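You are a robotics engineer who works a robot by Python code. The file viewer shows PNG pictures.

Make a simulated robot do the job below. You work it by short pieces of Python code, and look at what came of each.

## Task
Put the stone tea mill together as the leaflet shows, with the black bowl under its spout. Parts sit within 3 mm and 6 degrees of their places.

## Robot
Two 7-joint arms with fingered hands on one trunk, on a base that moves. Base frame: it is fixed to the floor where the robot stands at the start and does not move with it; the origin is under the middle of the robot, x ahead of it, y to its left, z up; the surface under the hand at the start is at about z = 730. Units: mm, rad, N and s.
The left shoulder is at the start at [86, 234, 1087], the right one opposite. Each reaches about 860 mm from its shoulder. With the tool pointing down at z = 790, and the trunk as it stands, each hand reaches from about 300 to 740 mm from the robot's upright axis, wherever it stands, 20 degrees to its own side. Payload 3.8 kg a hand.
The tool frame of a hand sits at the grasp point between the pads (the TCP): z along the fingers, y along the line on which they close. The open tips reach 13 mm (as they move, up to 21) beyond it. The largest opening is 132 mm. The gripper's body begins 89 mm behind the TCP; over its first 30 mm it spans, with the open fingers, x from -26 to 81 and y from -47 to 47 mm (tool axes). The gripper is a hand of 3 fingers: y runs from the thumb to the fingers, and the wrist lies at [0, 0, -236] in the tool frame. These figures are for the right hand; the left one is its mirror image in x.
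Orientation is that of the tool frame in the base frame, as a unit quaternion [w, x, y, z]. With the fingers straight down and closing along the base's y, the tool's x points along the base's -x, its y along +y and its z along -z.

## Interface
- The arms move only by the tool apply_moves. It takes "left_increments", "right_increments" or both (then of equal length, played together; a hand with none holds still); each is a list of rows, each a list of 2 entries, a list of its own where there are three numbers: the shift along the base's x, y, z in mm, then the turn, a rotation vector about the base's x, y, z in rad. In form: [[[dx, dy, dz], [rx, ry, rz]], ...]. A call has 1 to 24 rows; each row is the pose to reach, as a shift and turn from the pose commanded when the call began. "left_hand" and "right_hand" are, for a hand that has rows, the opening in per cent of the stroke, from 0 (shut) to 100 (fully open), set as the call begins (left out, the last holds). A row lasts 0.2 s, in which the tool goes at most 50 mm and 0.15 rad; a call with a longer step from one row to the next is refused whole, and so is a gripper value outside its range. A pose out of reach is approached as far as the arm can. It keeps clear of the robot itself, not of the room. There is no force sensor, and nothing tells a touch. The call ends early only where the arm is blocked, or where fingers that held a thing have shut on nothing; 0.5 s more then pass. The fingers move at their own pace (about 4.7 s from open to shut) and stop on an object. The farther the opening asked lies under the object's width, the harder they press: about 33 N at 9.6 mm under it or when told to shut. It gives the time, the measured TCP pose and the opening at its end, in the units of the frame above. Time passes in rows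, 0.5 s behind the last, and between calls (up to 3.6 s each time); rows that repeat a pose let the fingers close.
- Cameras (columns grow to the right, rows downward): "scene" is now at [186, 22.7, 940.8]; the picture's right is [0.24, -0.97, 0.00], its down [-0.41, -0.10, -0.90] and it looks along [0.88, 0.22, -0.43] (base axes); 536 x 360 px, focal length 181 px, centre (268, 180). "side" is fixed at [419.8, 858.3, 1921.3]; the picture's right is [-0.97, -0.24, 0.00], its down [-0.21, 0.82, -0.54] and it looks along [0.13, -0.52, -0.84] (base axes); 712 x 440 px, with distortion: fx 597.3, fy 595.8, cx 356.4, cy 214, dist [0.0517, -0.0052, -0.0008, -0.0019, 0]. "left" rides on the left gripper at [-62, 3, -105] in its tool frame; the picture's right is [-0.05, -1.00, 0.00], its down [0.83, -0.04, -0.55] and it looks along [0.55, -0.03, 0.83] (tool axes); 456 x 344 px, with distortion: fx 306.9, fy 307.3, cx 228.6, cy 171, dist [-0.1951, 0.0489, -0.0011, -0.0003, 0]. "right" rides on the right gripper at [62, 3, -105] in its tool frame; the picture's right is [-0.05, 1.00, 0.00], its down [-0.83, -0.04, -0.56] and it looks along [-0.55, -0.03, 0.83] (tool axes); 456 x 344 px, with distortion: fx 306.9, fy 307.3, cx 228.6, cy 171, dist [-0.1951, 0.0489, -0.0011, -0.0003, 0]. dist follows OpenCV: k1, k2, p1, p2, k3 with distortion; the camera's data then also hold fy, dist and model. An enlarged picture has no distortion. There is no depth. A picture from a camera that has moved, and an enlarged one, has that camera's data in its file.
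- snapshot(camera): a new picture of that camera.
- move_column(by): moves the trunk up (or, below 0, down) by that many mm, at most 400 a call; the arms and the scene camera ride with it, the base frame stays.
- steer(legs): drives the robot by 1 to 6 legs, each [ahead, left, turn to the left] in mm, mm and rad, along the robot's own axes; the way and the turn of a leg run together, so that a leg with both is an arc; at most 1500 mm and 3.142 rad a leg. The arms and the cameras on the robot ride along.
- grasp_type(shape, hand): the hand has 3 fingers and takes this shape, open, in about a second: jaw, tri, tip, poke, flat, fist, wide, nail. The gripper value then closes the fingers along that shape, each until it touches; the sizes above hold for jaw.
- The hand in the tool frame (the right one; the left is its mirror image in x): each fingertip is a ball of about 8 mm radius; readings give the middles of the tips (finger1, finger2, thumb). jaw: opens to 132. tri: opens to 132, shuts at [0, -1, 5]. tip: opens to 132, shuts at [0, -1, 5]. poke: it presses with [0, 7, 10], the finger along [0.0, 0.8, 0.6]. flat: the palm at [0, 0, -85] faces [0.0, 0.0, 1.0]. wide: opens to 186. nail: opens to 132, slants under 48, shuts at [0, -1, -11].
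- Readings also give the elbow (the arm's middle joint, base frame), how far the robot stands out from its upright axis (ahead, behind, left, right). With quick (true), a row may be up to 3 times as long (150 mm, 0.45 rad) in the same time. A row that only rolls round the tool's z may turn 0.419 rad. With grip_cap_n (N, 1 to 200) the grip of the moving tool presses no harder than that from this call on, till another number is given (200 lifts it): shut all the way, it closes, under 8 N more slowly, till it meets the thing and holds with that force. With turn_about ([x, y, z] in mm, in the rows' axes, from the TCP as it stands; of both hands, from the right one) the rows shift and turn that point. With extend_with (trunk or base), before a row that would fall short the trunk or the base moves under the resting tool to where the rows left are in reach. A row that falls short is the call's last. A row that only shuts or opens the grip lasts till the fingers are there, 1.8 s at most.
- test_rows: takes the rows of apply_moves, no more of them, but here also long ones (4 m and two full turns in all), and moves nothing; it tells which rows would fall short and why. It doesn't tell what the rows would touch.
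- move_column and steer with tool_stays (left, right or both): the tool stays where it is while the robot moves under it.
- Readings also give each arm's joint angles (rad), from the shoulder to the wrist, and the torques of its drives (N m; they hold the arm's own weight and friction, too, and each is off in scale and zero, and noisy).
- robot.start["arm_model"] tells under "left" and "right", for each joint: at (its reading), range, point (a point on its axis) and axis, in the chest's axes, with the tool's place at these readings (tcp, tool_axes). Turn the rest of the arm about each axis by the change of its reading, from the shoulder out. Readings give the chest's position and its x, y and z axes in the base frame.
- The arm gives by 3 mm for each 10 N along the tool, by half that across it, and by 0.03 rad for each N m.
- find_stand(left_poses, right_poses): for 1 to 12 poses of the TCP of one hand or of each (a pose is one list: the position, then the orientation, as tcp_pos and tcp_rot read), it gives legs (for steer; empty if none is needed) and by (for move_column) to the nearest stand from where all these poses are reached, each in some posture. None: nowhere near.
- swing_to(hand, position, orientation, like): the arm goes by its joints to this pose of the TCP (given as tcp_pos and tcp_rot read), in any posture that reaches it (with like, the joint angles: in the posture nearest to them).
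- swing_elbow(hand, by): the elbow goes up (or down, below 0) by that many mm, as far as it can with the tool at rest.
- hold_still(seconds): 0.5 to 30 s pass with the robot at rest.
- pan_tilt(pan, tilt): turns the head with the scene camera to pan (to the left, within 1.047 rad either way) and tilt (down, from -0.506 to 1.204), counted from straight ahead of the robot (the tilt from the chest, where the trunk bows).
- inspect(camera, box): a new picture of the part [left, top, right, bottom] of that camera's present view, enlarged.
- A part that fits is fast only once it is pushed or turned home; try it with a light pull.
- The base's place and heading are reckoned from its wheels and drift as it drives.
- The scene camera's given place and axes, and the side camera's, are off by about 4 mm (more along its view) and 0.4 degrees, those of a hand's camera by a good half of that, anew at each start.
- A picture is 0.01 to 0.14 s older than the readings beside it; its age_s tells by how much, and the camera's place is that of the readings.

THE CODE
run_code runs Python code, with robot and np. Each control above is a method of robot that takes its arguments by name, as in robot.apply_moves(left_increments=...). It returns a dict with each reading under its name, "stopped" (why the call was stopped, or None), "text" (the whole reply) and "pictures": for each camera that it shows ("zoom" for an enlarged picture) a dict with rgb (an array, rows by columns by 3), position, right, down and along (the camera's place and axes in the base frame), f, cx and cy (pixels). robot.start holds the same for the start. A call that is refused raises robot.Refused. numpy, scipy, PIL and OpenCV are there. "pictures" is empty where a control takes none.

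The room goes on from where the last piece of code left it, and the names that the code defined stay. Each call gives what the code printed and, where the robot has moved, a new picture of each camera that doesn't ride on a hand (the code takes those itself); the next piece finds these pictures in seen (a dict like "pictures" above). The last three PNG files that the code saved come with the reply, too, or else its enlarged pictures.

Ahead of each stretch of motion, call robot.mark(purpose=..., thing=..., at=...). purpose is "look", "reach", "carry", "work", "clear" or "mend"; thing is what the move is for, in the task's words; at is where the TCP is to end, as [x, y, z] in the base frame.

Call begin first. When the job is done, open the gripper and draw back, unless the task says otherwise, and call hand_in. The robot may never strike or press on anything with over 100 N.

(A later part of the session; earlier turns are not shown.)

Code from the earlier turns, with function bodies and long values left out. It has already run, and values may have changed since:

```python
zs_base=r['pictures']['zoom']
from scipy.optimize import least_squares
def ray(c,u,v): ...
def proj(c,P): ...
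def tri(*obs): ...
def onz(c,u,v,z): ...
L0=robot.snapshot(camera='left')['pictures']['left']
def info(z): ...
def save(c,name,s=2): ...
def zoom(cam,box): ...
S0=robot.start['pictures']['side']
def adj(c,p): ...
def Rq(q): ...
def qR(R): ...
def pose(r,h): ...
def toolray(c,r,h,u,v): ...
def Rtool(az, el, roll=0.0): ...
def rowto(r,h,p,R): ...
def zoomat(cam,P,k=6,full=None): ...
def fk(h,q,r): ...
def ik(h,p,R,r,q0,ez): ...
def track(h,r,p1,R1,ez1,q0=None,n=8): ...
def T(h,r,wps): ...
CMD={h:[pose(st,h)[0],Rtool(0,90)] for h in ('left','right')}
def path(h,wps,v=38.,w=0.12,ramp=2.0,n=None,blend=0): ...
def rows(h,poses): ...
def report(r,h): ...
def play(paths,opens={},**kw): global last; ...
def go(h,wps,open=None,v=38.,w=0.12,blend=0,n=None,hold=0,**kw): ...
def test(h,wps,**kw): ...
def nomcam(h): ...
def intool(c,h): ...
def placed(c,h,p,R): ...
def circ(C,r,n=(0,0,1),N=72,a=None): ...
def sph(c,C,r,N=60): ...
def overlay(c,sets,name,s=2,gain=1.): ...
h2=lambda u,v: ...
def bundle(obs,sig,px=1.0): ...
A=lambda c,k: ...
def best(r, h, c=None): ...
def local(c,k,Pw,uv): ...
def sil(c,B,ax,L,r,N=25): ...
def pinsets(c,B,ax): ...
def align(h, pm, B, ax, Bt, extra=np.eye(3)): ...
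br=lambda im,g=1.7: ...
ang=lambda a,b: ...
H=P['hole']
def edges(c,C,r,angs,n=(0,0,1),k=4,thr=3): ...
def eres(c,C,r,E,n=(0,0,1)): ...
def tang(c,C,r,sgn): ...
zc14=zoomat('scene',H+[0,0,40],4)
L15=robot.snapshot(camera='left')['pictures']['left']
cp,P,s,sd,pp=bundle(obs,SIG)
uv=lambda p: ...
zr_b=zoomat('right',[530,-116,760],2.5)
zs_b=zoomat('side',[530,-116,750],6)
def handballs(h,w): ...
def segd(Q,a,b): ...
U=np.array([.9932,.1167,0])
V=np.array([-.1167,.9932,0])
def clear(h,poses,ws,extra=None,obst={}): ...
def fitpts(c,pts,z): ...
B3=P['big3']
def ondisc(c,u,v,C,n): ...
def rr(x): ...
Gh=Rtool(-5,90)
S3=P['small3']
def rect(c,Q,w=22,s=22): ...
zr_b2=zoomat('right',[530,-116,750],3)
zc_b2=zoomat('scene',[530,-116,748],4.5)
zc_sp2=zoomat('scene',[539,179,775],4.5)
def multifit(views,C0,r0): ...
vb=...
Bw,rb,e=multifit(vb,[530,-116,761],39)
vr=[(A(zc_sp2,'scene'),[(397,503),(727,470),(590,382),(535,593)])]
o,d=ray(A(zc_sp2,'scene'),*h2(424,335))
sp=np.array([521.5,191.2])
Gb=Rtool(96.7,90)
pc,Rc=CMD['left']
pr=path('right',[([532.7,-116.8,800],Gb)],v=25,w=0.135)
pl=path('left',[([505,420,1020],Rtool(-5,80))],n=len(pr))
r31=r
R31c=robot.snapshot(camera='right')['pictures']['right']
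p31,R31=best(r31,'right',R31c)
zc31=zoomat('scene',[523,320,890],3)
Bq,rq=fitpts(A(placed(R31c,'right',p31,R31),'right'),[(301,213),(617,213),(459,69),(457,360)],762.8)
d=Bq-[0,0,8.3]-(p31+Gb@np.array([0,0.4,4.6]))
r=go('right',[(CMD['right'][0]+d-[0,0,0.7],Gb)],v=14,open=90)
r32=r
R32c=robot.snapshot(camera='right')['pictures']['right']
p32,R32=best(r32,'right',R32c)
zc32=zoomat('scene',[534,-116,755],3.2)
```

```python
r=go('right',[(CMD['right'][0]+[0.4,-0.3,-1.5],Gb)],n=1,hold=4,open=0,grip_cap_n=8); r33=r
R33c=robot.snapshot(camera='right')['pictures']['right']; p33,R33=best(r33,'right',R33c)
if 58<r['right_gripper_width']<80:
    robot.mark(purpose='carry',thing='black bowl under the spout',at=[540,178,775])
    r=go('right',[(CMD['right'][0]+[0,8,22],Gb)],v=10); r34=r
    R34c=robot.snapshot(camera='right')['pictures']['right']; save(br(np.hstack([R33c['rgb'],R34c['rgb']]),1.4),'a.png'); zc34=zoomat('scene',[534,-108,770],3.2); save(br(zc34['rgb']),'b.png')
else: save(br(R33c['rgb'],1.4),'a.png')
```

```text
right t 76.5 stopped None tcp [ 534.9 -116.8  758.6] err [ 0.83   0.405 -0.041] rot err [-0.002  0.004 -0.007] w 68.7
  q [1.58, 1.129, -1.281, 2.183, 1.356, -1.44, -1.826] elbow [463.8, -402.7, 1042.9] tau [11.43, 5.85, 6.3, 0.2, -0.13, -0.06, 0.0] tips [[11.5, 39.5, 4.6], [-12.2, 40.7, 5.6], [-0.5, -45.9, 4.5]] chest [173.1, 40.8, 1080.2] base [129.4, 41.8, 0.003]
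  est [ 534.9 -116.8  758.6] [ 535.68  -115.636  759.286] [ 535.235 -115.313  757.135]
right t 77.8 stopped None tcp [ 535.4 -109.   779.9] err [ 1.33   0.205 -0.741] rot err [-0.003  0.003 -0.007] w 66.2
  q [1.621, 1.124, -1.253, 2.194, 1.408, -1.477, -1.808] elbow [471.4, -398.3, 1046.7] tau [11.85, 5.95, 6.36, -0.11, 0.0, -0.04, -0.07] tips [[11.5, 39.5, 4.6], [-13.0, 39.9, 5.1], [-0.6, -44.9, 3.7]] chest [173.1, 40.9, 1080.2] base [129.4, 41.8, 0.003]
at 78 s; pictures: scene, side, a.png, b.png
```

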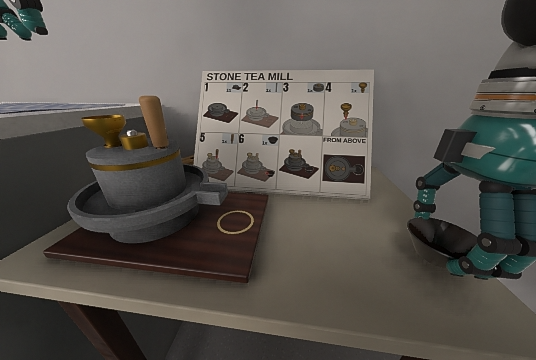

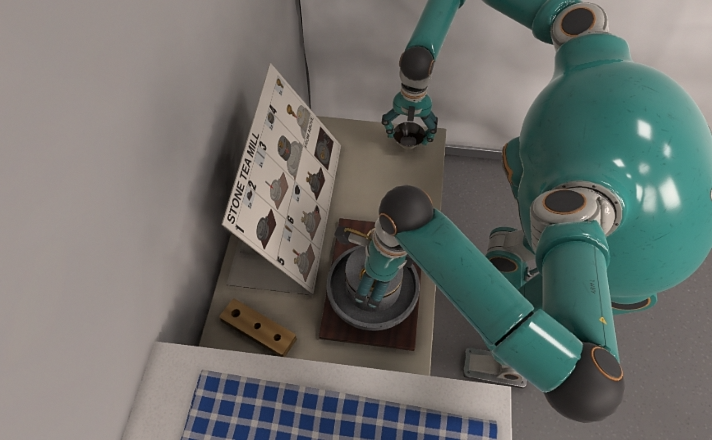

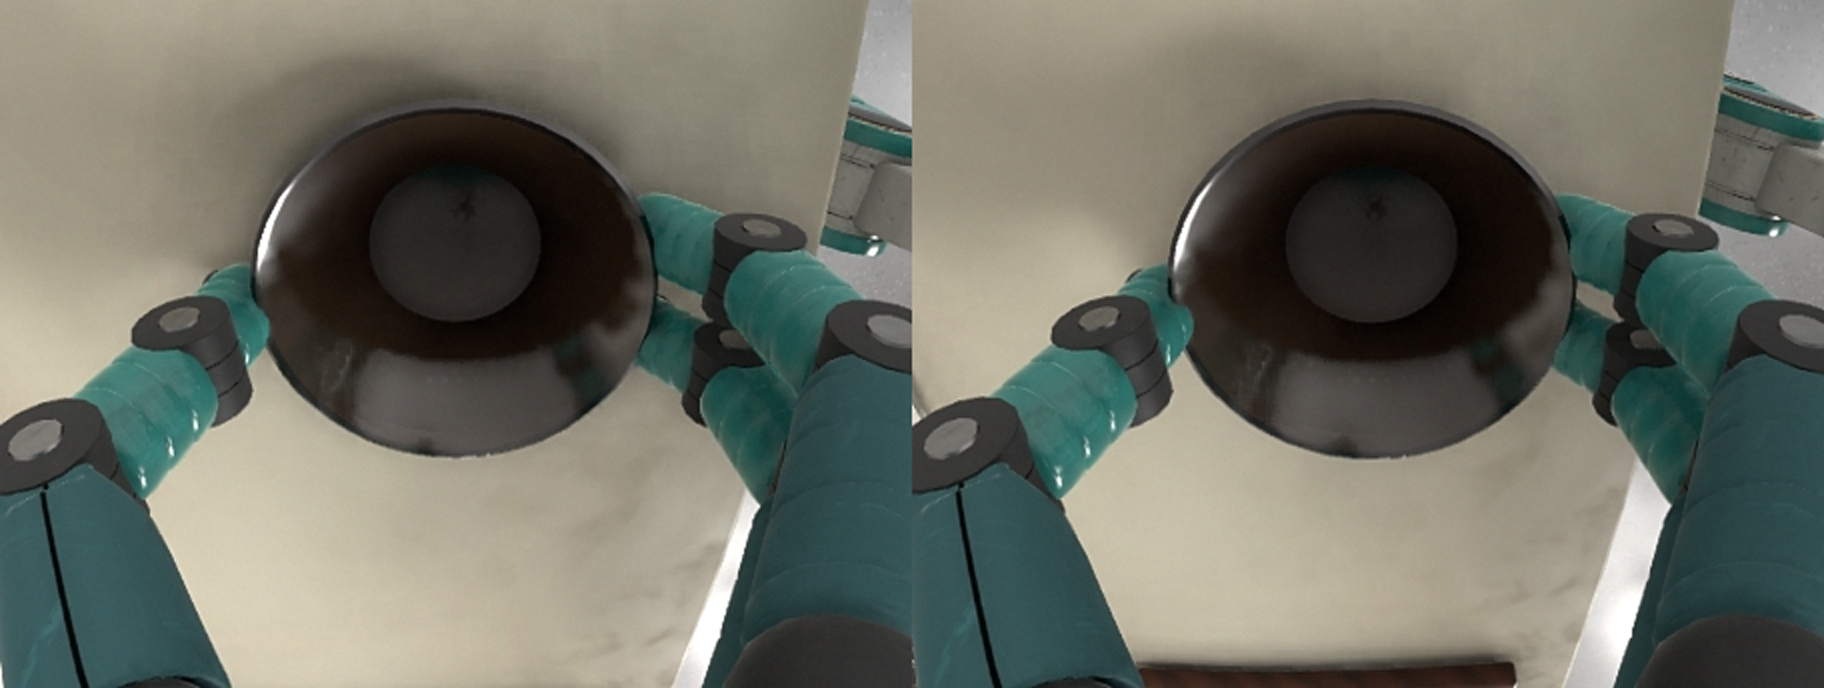

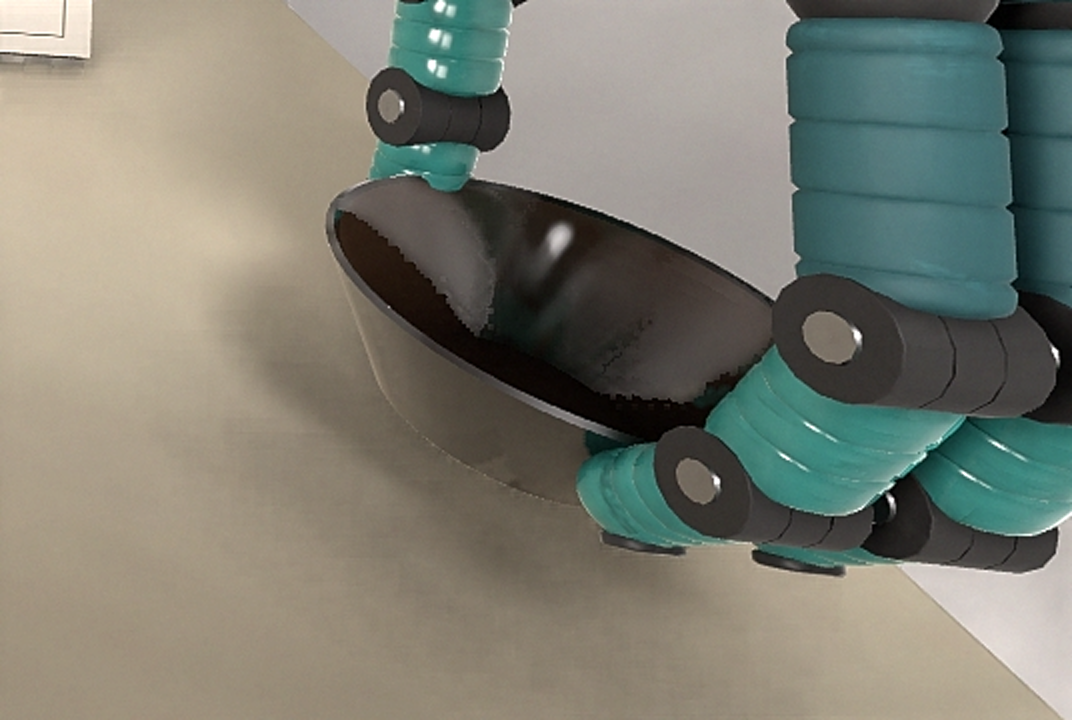

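```python
RG=np.array([540.2,177.8,747.]); st1=RG-110*V+[-0.8,0,0]; st1[2]=786
r=go('right',[(st1,Gb)],v=26); r35=r
R35c=robot.snapshot(camera='right')['pictures']['right']; p35,R35=best(r35,'right',R35c)
save(br(R35c['rgb'],1.4),'a.png',3); zc35=zoomat('scene',[548,115,765],3); save(br(zc35['rgb']),'b.png')
```

```text
right t 80.1 stopped None tcp [553.2  70.3 786.1] err [0.963 1.752 0.1  ] rot err [-0.003 -0.003 -0.007] w 66.1
  q [1.784, 0.565, -1.278, 1.806, 1.391, -1.578, -1.639] elbow [533.6, -227.7, 1027.4] tau [13.69, 3.97, 7.14, 0.67, -0.19, 0.1, -0.04] tips [[11.5, 39.5, 4.6], [-13.0, 39.9, 5.1], [-0.6, -44.9, 3.7]] chest [173.1, 40.9, 1080.2] base [129.4, 41.7, 0.003]
  est [553.2  70.3 786.1] [552.978  70.514 786.271] [552.021  69.378 784.655]
at 80 s; pictures: scene, side, a.png, b.png
```

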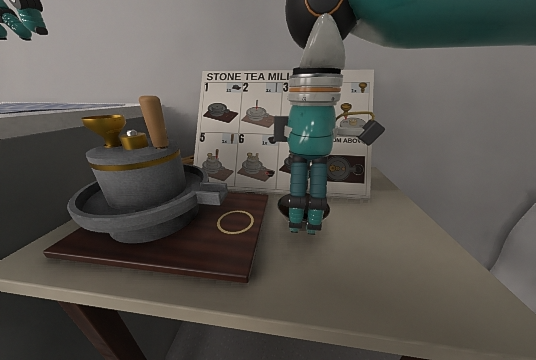

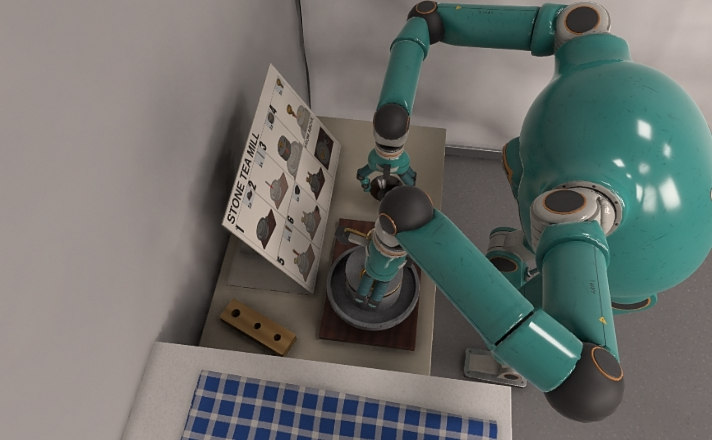

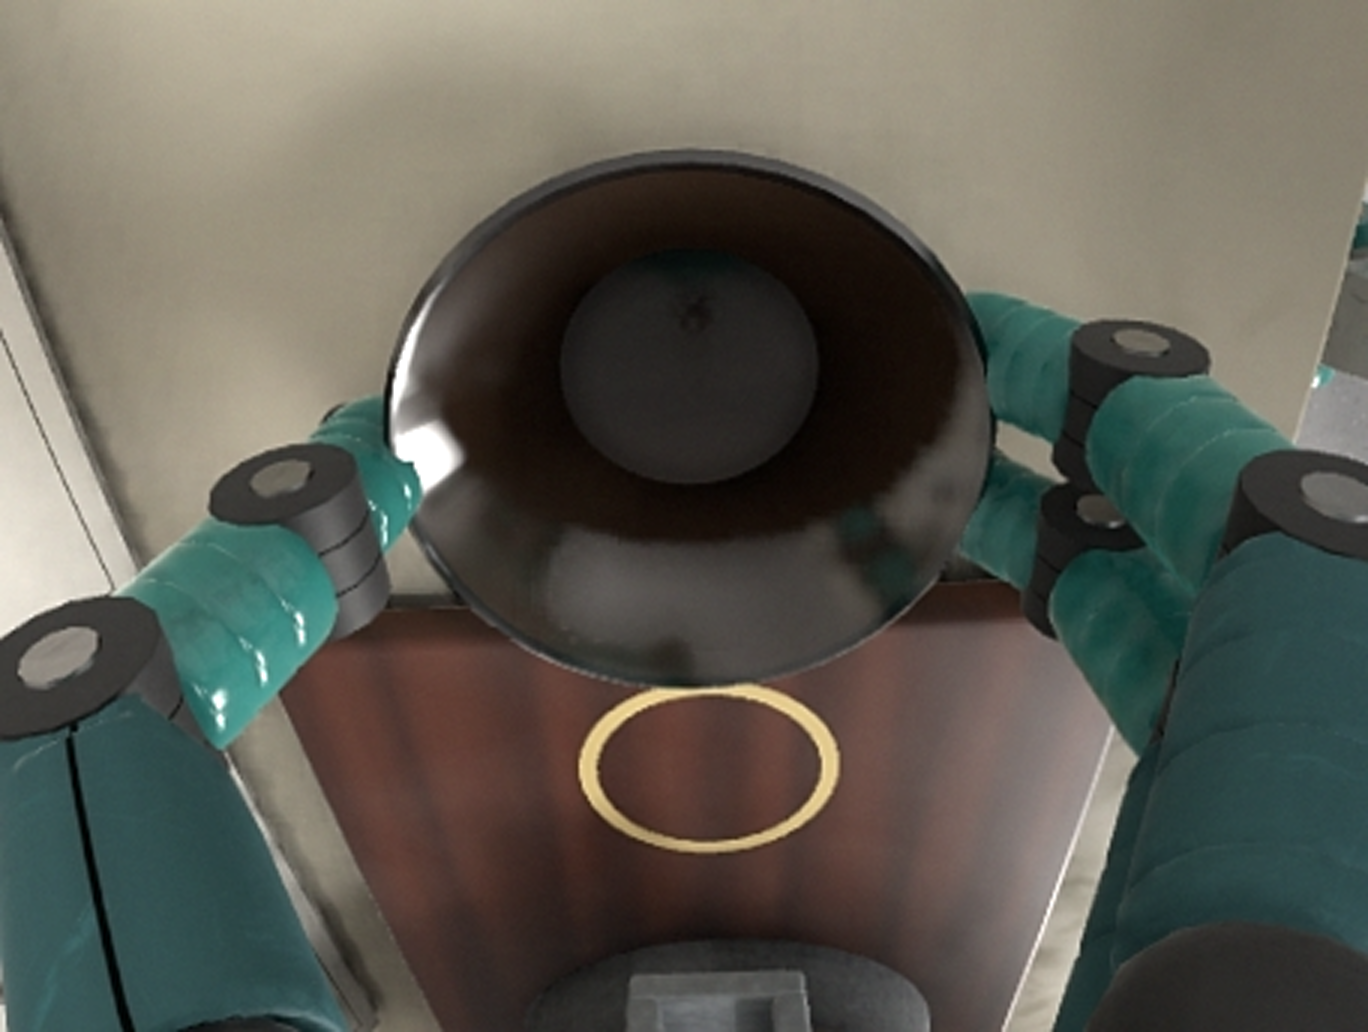

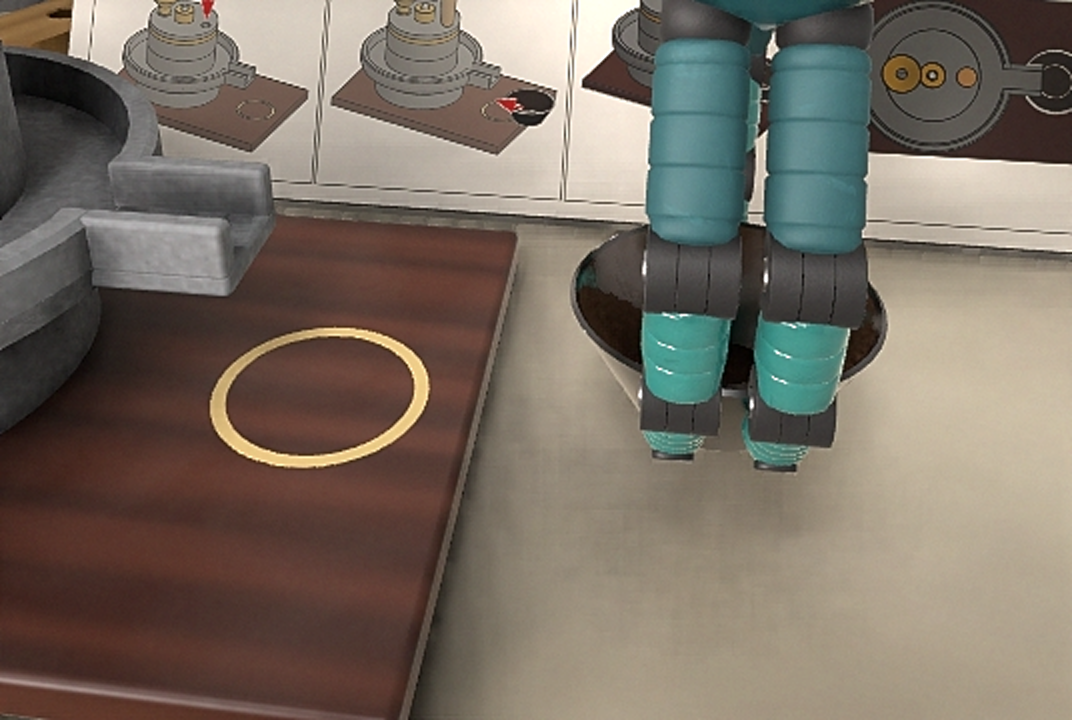

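```python
t32=lambda pts:[((u+.5)*2/3-.5,(v+.5)*2/3-.5) for u,v in pts]
c=A(placed(R35c,'right',p35,R35),'right')
ringpts=t32([(578,770),(840,765),(707,854),(640,693),(780,693)])
for z in (745,747,749): print(z,fitpts(c,ringpts,z))
zb=p35[2]-25.2
for z in (zb-1,zb,zb+1): print('floor',fitpts(c,t32([(560,368),(819,364),(690,248),(690,484)]),z))
for z in (zb+29,zb+30,zb+31): print('rim',fitpts(c,t32([(385,422),(996,415),(690,156),(690,689)]),z))
cc=A(zc35,'scene'); print('scene ring',fitpts(cc,[(209,404),(430,388),(337,327),(303,468)],747.)); 
for z in (zb+29,zb+30,zb+31): print('scene rim',fitpts(cc,[(570,290),(888,323),(640,226),(735,399),(620,358),(752,223)],z))
print('both ring',multifit([(c,ringpts),(cc,[(209,404),(430,388),(337,327),(303,468)])],RG,31))
print('both rim',multifit([(c,t32([(385,422),(996,415),(690,156),(690,689)])),(cc,[(570,290),(888,323),(640,226),(735,399),(620,358),(752,223)])],p35+[0,0,5],39.6))
print('spout under',tri((c,*h2(*t32([(802,971)])[0])),(cc,*h2(228,295))))
```

```text
745 (array([541.953, 182.519, 745.   ]), np.float64(32.050110017513376))
747 (array([542.157, 180.168, 747.   ]), np.float64(31.617220109884453))
749 (array([542.361, 177.816, 749.   ]), np.float64(31.184330202272324))
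floor (array([553.42 ,  70.464, 759.475]), np.float64(20.583174905268223))
floor (array([553.448,  69.999, 760.475]), np.float64(20.42910898038809))
floor (array([553.475,  69.535, 761.475]), np.float64(20.275043055509812))
rim (array([553.3  ,  69.962, 789.475]), np.float64(40.09599547298693))
rim (array([553.337,  69.367, 790.475]), np.float64(39.7089676977432))
rim (array([553.373,  68.773, 791.475]), np.float64(39.32193992247592))
scene ring (array([541.204, 176.779, 747.   ]), np.float64(31.233335327308108))
scene rim (array([553.938,  67.064, 789.475]), np.float64(40.26944295401394))
scene rim (array([552.381,  67.029, 790.475]), np.float64(40.00885360889423))
scene rim (array([550.824,  66.995, 791.475]), np.float64(39.748264262948624))
both ring (array([541.631, 178.373, 747.384]), np.float64(31.292852139594665), array([ 0.6, -0.7,  1.7, -0.4, -1.2, -1.5,  1.2, -1.2,  1.4]))
both rim (array([552.865,  68.124, 790.352]), np.float64(39.79151410456124), array([ 0.4, -0.7, -1.5,  1.2, -1. ,  0.7, -0.5,  1.8, -0.9,  0.4]))
spout under (array([521.599, 190.846, 790.908]), [1.16, 1.16])
at 80 s; pictures: none, as the robot has not moved
```

```python
pc=CMD['right'][0]; dv=np.array([-11.2,109.7,0])
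r=go('right',[(pc+0.4*dv-[0,0,7.3],Gb),(pc+dv-[0,0,7.3],Gb)],v=17,blend=1); r36=r
R36c=robot.snapshot(camera='right')['pictures']['right']; p36,R36=best(r36,'right',R36c)
zc36=zoomat('scene',[541,177,770],4.5); zs36=zoomat('side',[541,177,770],6); Lc36=robot.snapshot(camera='left')['pictures']['left']
sets=[circ([541.2,176.8,747],31.2),circ([541.2,176.8,783.2],39.8),circ([541.2,176.8,751.2],21.5)]
overlay(A(placed(R36c,'right',p36,R36),'right'),[s_+[1,2.2,0] for s_ in sets],'a.png',3,gain=1.4); overlay(A(zc36,'scene'),sets,'b.png',gain=1.7)
```

```text
right t 82.3 stopped None tcp [542.2 176.7 779.8] err [ 1.163 -1.548  1.1  ] rot err [-0.003 -0.003 -0.007] w 66.1
  q [1.868, 0.239, -1.302, 1.477, 1.381, -1.562, -1.628] elbow [529.0, -120.2, 1024.4] tau [14.95, 2.86, 6.72, 0.68, -0.2, 0.06, -0.01] tips [[11.5, 39.5, 4.6], [-13.0, 39.9, 5.1], [-0.6, -44.9, 3.7]] chest [173.2, 40.9, 1080.0] base [129.4, 41.7, 0.003]
  est [542.2 176.7 779.8] [541.913 179.88  779.963] [541.016 178.487 778.619]
at 82 s; pictures: scene, side, a.png, b.png
```

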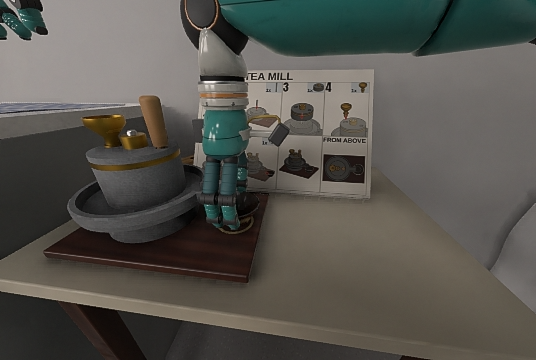

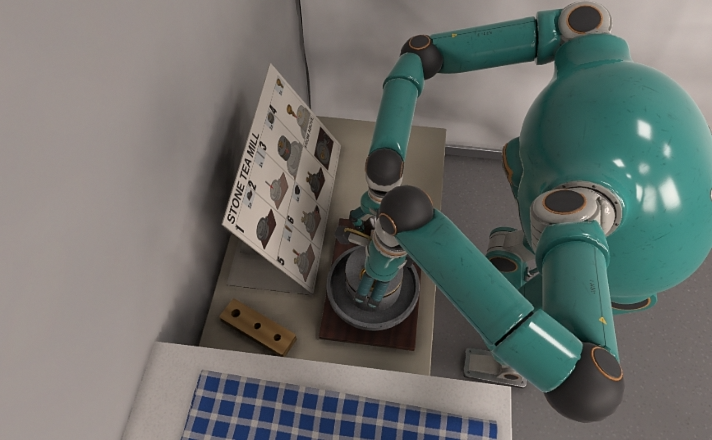

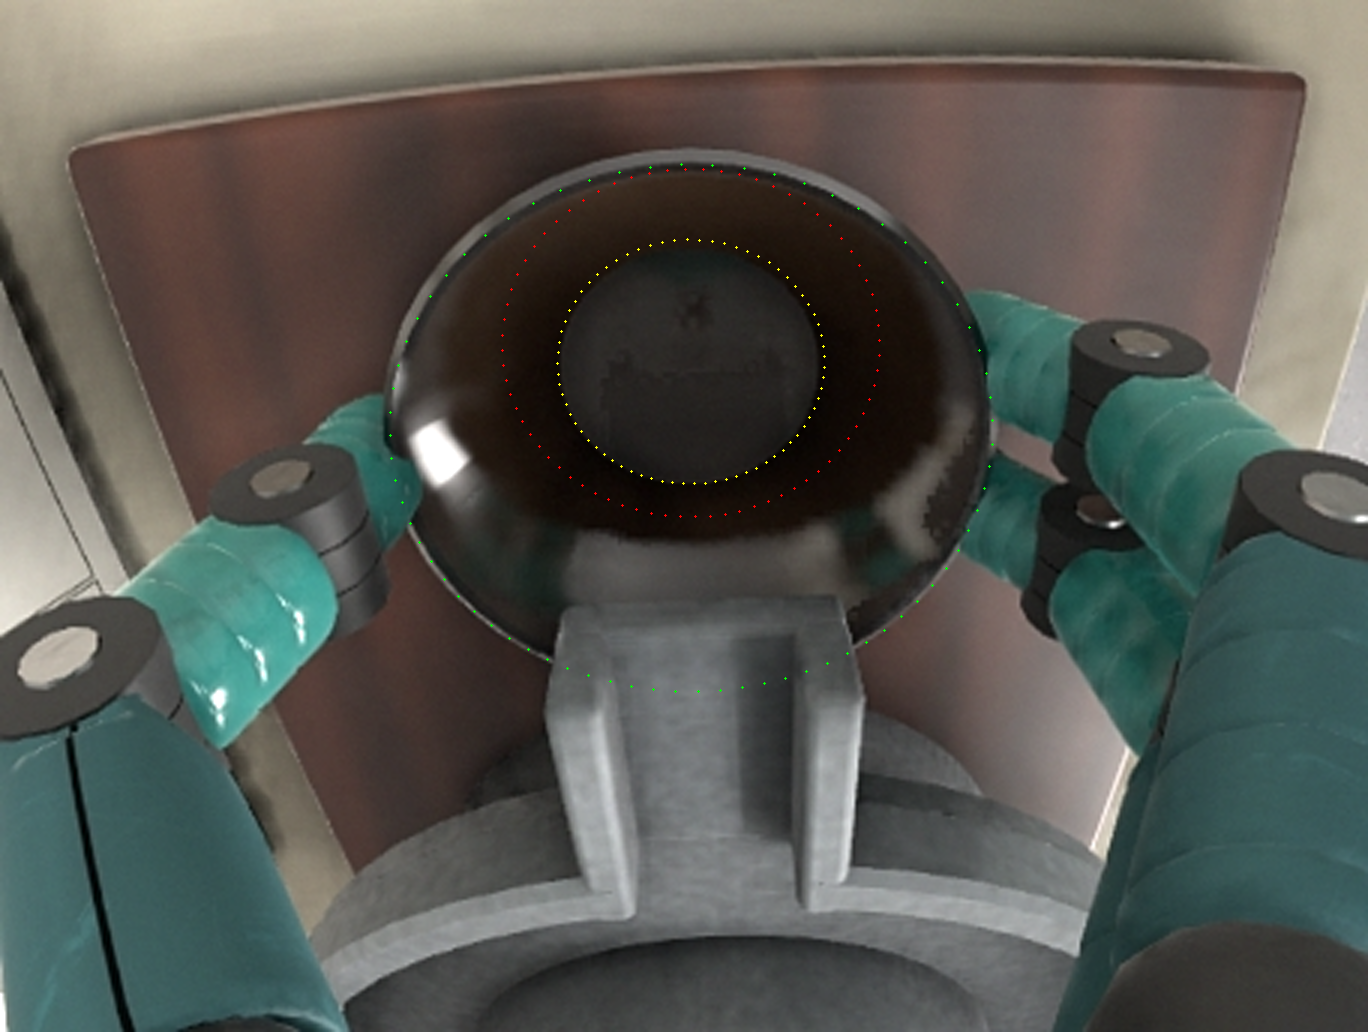

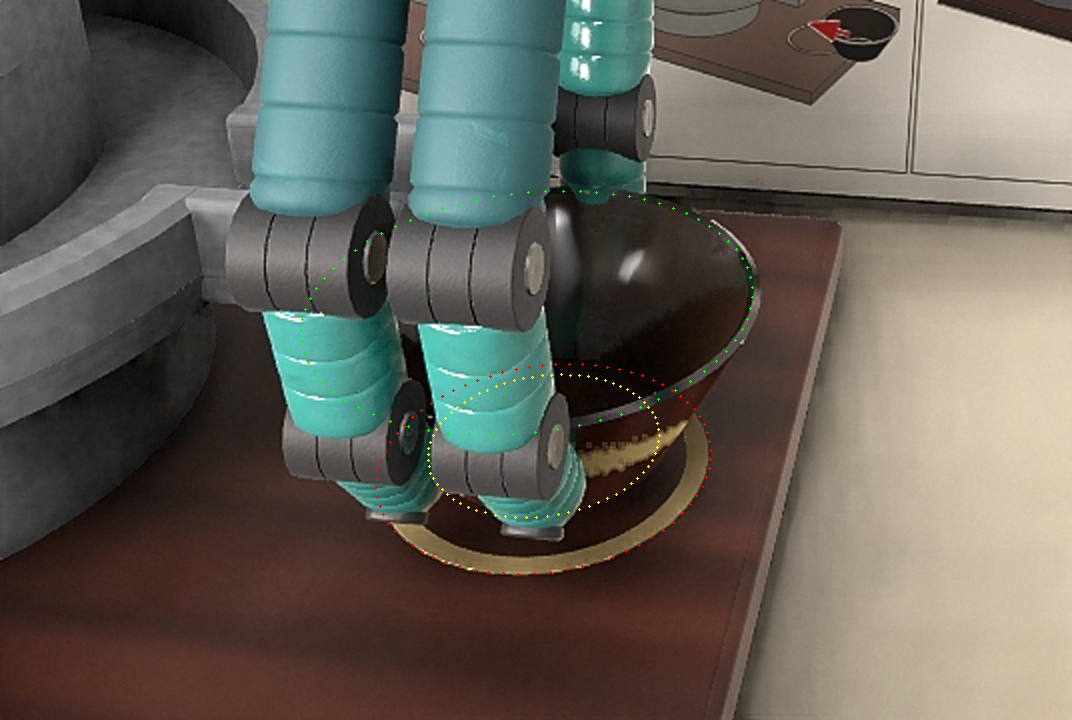

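```python
pc=CMD['right'][0]+1.3*V
r=play({'right':[(pc-[0,0,d],Gb) for d in (1,3.5,5.8)]}); r37=r
R37c=robot.snapshot(camera='right')['pictures']['right']; p37,R37=best(r37,'right',R37c)
zc37=zoomat('scene',[541,177,765],6)
sets=[circ([541.2,176.8,747],31.2),circ([541.2,176.8,779],39.8),circ([541.2,176.8,747],21.5)]
save(br(np.hstack([R36c['rgb'],R37c['rgb']]),1.4),'a.png'); overlay(A(zc37,'scene'),sets,'b.png',gain=2.3)
```

```text
right t 83.2 stopped None tcp [541.4 179.  771.6] err [ 0.515 -0.539 -1.3  ] rot err [-0.003 -0.003 -0.007] w 64.8
  q [1.859, 0.232, -1.311, 1.47, 1.372, -1.553, -1.632] elbow [526.7, -119.1, 1022.6] tau [14.25, 3.36, 6.65, 0.77, -0.16, -0.07, 0.06] tips [[12.6, 38.6, 4.7], [-13.0, 39.9, 5.1], [-0.6, -44.9, 3.7]] chest [173.2, 40.9, 1080.0] base [129.4, 41.8, 0.003]
  est [541.4 179.  771.6] [540.889 180.828 773.083] [540.124 178.96  772.506]
at 83 s; pictures: scene, side, a.png, b.png
```

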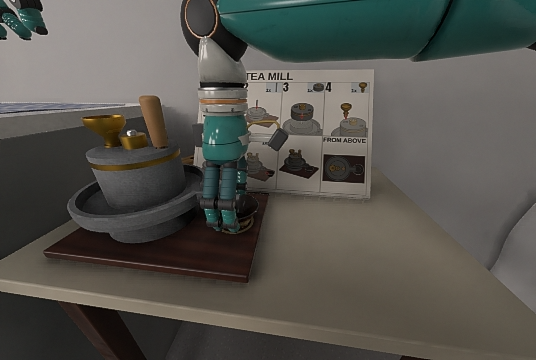

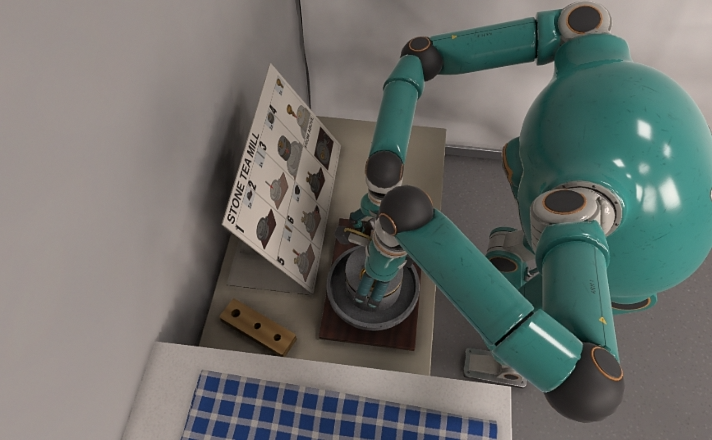

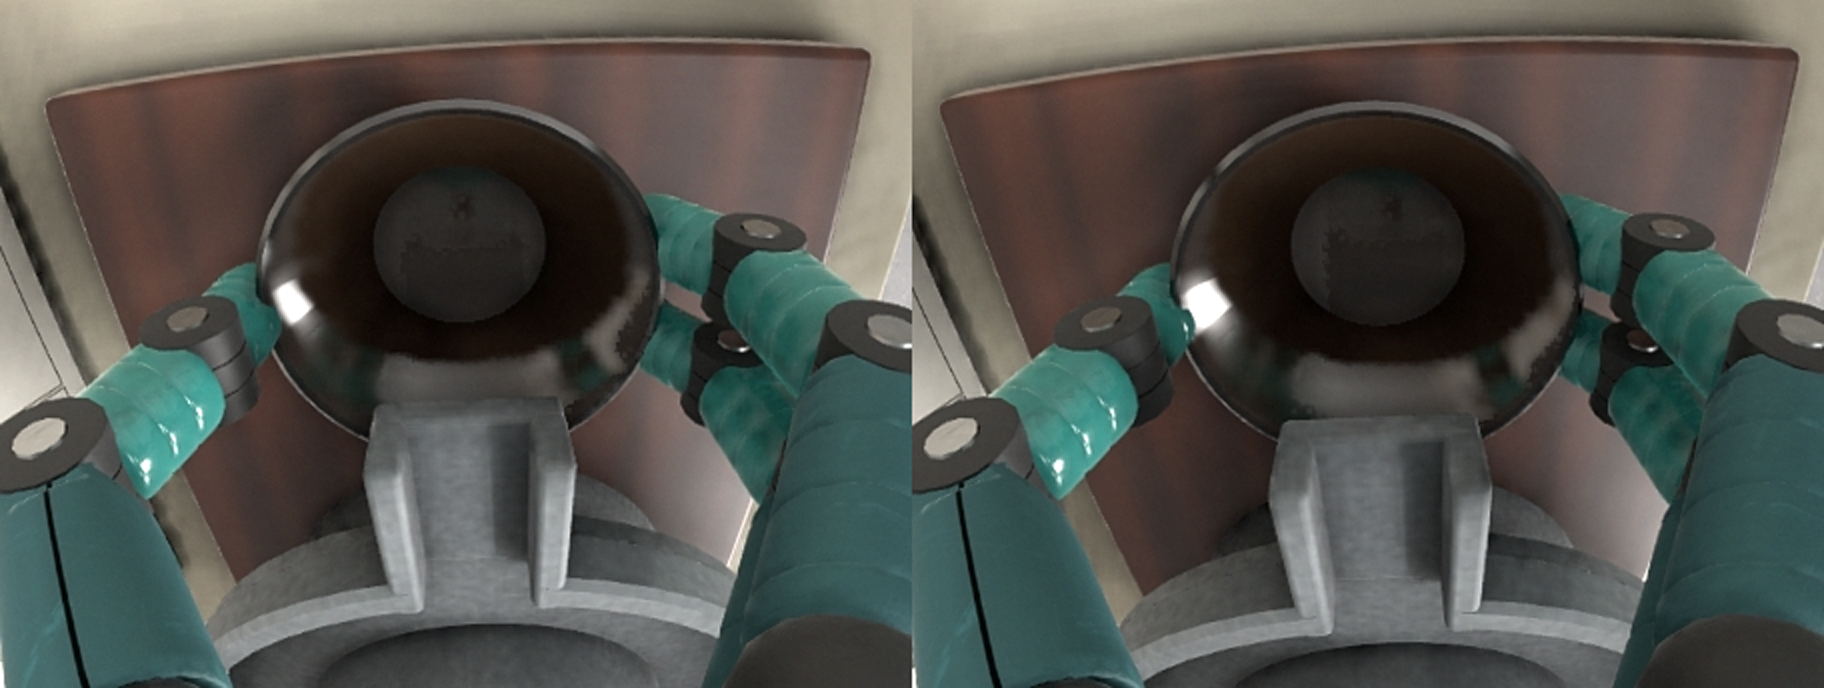

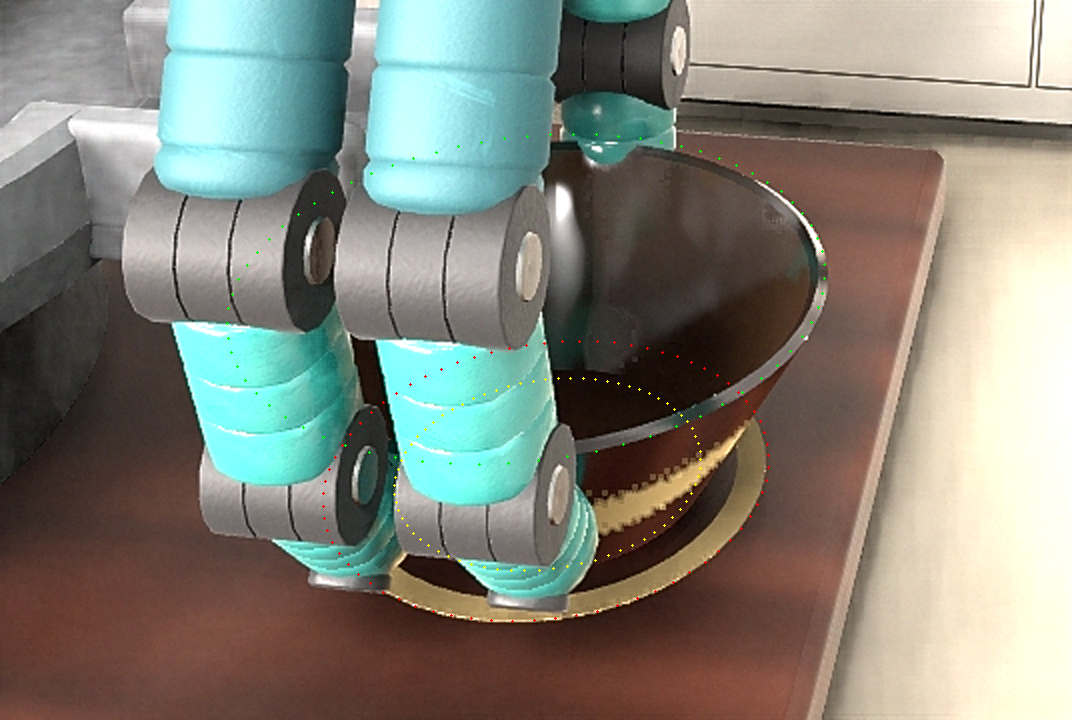

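```python
c=A(placed(R37c,'right',p37,R37),'right')
c1,c2=onz(c,*h2(27,101),745.5),onz(c,*h2(889,48),745.5); mid=(c1+c2)/2; eu=(c1-c2)/np.linalg.norm(c1-c2); ev=np.cross([0,0,1],eu)
fl,rfl=fitpts(c,[(379,247),(553,245),(466,168),(466,325)],749.2); rim,rr_=fitpts(c,[(260,283),(670,279),(465,105),(340,419),(600,418)],778.8)
spm=(onz(c,*h2(371,421),789.5)+onz(c,*h2(566,413),789.5))/2
for nm,q in (('floor',fl),('rim',rim),('spout',spm)): print(nm,q,(q-mid)@eu,(q-mid)@ev)
print(rfl,rr_,np.linalg.norm(c1-c2))
cs=A(zs_base,'side'); m2=(onz(cs,496.5,44,746)+onz(cs,194,11,746))/2; rg=onz(cs,337.5,84,747); print('ring from board edge middle',(rg-m2)@U,(rg-m2)@V)
cc=A(zc37,'scene'); print(fitpts(cc,[(828,270),(700,157),(600,452),(760,385),(570,141),(790,207)],779)[0]-[541.2,176.8,779])
```

```text
floor [539.993 179.209 749.2  ] -1.1152781316745526 45.25887595555861
rim [540.112 178.001 778.8  ] -1.1403292183470857 44.044654914056224
spout [538.888 195.098 789.5  ] -0.32121161763415923 61.16634630571594
20.250406311845037 39.2032324721529 196.88911876163343
ring from board edge middle -0.2176973558874269 43.87695565096419
[-0.82  -1.574  0.   ]
at 83 s; pictures: none, as the robot has not moved
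```

```python
pc=CMD['right'][0]
robot.mark(purpose='clear',thing='black bowl',at=[530,40,900])
r=go('right',[(pc+[0.4,0,0.3],Gb)],n=1,hold=3,open=100); r38=r
R38c=robot.snapshot(camera='right')['pictures']['right']
if r['right_gripper_width']>90:
    r=go('right',[(pc+[1,-10,40],Gb),([530,40,900],Gb)],v=24,blend=1); r39=r
    R39c=robot.snapshot(camera='right')['pictures']['right']; p39,R39=best(r39,'right',R39c)
    zr39=zoomat('right',[541,178,765],3,R39c); zc39=zoomat('scene',[541,177,765],5.5)
    save(br(np.hstack([R38c['rgb'],zr39['rgb']]),1.5),'a.png'); overlay(A(zc39,'scene'),sets,'b.png',gain=2.3)
    zc39m=zoom('scene',[55,85,300,250]); save(br(zc39m['rgb'],1.6),'c.png')
```

```text
right t 85.4 stopped None tcp [542.8 180.  773. ] err [ 1.515  0.461 -0.2  ] rot err [-0.003 -0.003 -0.007] w 99.2
  q [1.859, 0.232, -1.309, 1.464, 1.372, -1.553, -1.634] elbow [528.3, -119.7, 1019.9] tau [14.24, 3.06, 6.81, 0.82, -0.07, 0.05, -0.01] tips [[11.5, 58.2, 5.2], [-12.4, 58.6, 4.9], [0.5, -58.1, 4.1]] chest [173.2, 40.8, 1080.0] base [129.4, 41.8, 0.003]
right t 87.9 stopped None tcp [531.8  39.6 898.6] err [ 1.8 -0.4 -1.4] rot err [-0.001 -0.001 -0.007] w 99.2
  q [1.908, 0.691, -1.098, 1.969, 1.614, -1.74, -1.56] elbow [539.3, -253.9, 1083.4] tau [13.87, 3.3, 6.62, -0.86, -0.06, -0.12, -0.07] tips [[11.5, 58.2, 5.2], [-12.4, 58.6, 4.9], [0.5, -58.1, 4.1]] chest [172.2, 39.2, 1080.7] base [129.4, 41.8, 0.003]
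  est [531.8  39.6 898.6] [531.453  38.347 899.721] [530.626  38.675 898.325]
Traceback (most recent call last):
  File "code72", line 10, in <module>
    save(br(np.hstack([R38c['rgb'],zr39['rgb']]),1.5),'a.png'); overlay(A(zc39,'scene'),sets,'b.png',gain=2.3)
            ~~~~~~~~~^^^^^^^^^^^^^^^^^^^^^^^^^^^
ValueError: all the input array dimensions except for the concatenation axis must match exactly, but along dimension 0, the array at index 0 has size 344 and the array at index 1 has size 347
at 88 s; pictures: scene, side, 327_zoom.png, 329_zoom.png
```

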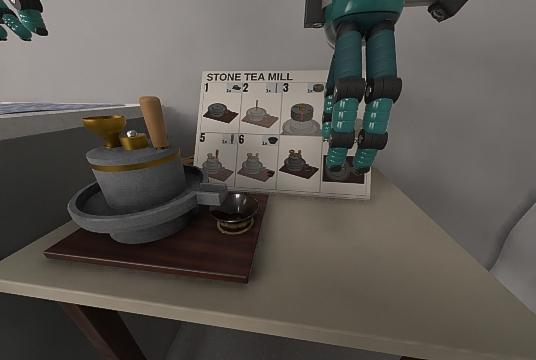

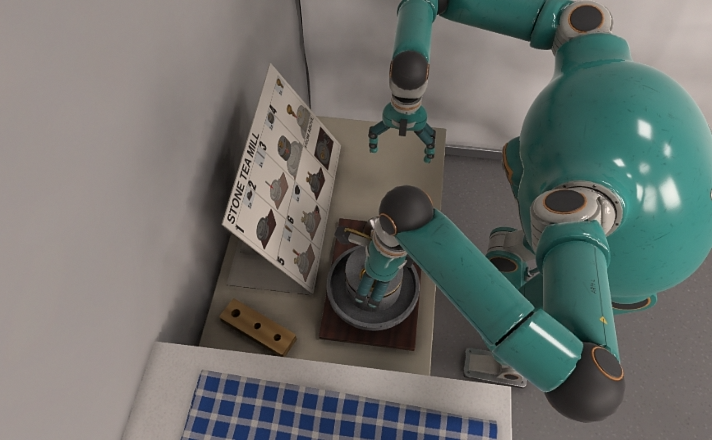

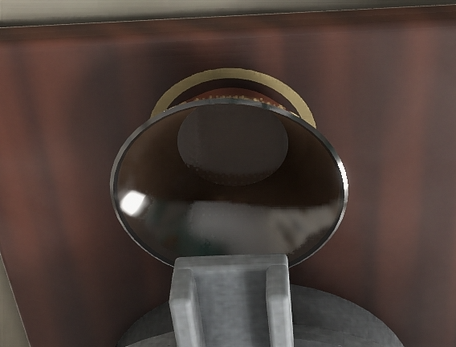

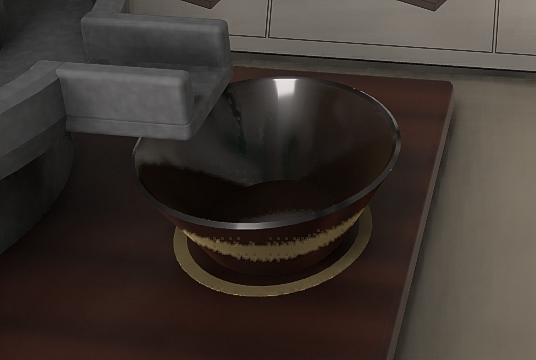

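```python
d2=lambda pts:[(2*u+.5,2*v+.5) for u,v in pts]
cc=A(zc39,'scene'); cr=A(placed(zr39,'right',p39,R39),'right')
def fixr(c,pts,z,r):
    Q=np.array([onz(c,u,v,z) for u,v in pts]); return np.r_[least_squares(lambda x:np.hypot(Q[:,0]-x[0],Q[:,1]-x[1])-r,[541,178]).x,z]
g1=fixr(cc,[(173,243),(372,222),(255,296.5),(195,279),(340,273)],747,31.2); b1=fitpts(cc,d2([(133,156),(400.5,142),(283,77),(250,228.5)]),778.8)
g2=fixr(cr,[(231,67.5),(152,114),(315,124),(180,81),(288,85)],747,31.3); b2=fitpts(cr,d2([(110.5,187),(348,184),(229,98),(160,258),(305,255)]),778.8)
print('bowl - ring: scene',b1[0]-g1,b1[1],' hand',b2[0]-g2,b2[1])
overlay(cc,[circ(g1,31.2),circ(g1+[0,0,31.8],39.7),circ(g1,21.5)],'a.png',gain=2.5)
zc40=zoomat('scene',[523,320,885],2.6); c=A(zc40,'scene'); sh_=np.array([1.0,-0.6,-0.2])
mill=[circ(B3+[0,0,41.5],24.3),circ(B3+[0,0,2],11.8,N=30),circ(S3+[0,0,65],12.05,N=30),circ(S3+[0,0,2.7],10,N=30),circ(P['pin3'],4.5,N=16),circ(np.r_[H[:2],871.8],56.5)]
overlay(c,[m+sh_ for m in mill],'b.png',gain=1.7)
save(br(R39c['rgb'],1.4),'c.png')
```

```text
bowl - ring: scene [-1.017 -1.234 31.8  ] 39.49181728622701  hand [-0.079 -1.734 31.8  ] 39.58061336972325
at 88 s; pictures: a.png, b.png, c.png
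```

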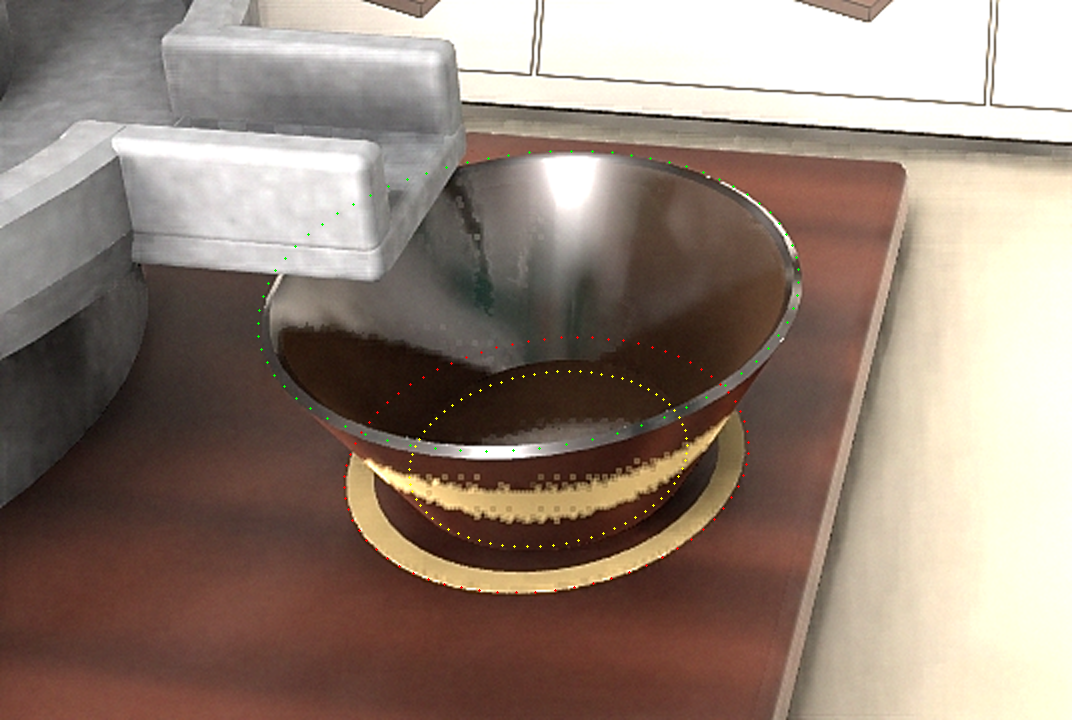

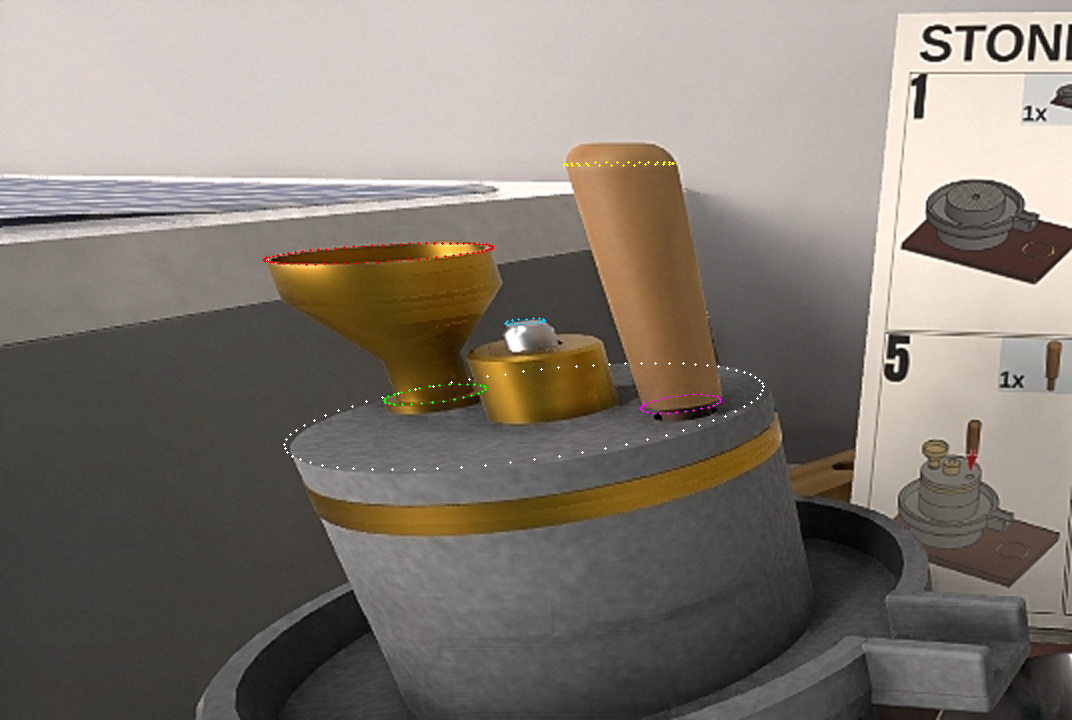

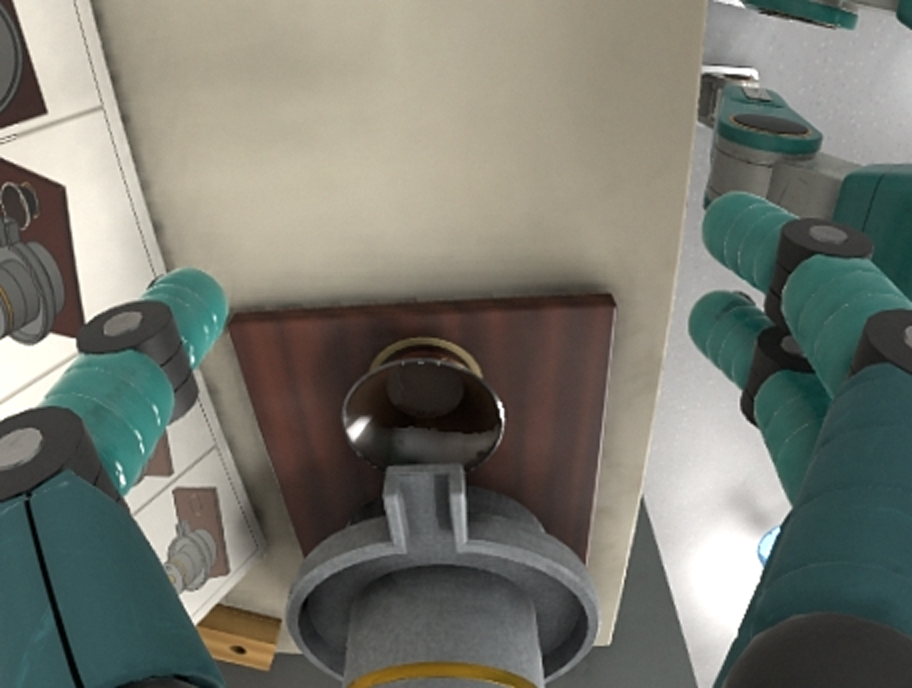

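```python
c=A(placed(R39c,'right',p39,R39),'right'); q=onz(c,*h2(770,548),0); print(q, proj(A(L0,'left'),q))
save(zoom('right',[350,245,426,302]),'a.png',1)
Sn=robot.snapshot(camera='side')['pictures']['side']; save(np.vstack([S0['rgb'][280:,100:560],Sn['rgb'][280:,100:560]]),'b.png',2)
save(robot.snapshot(camera='left')['pictures']['left'],'c.png',2)
```

```text
[-416.499 1289.913    0.   ] [[ 39.04  175.056]]
at 88 s; pictures: a.png, b.png, c.png
```

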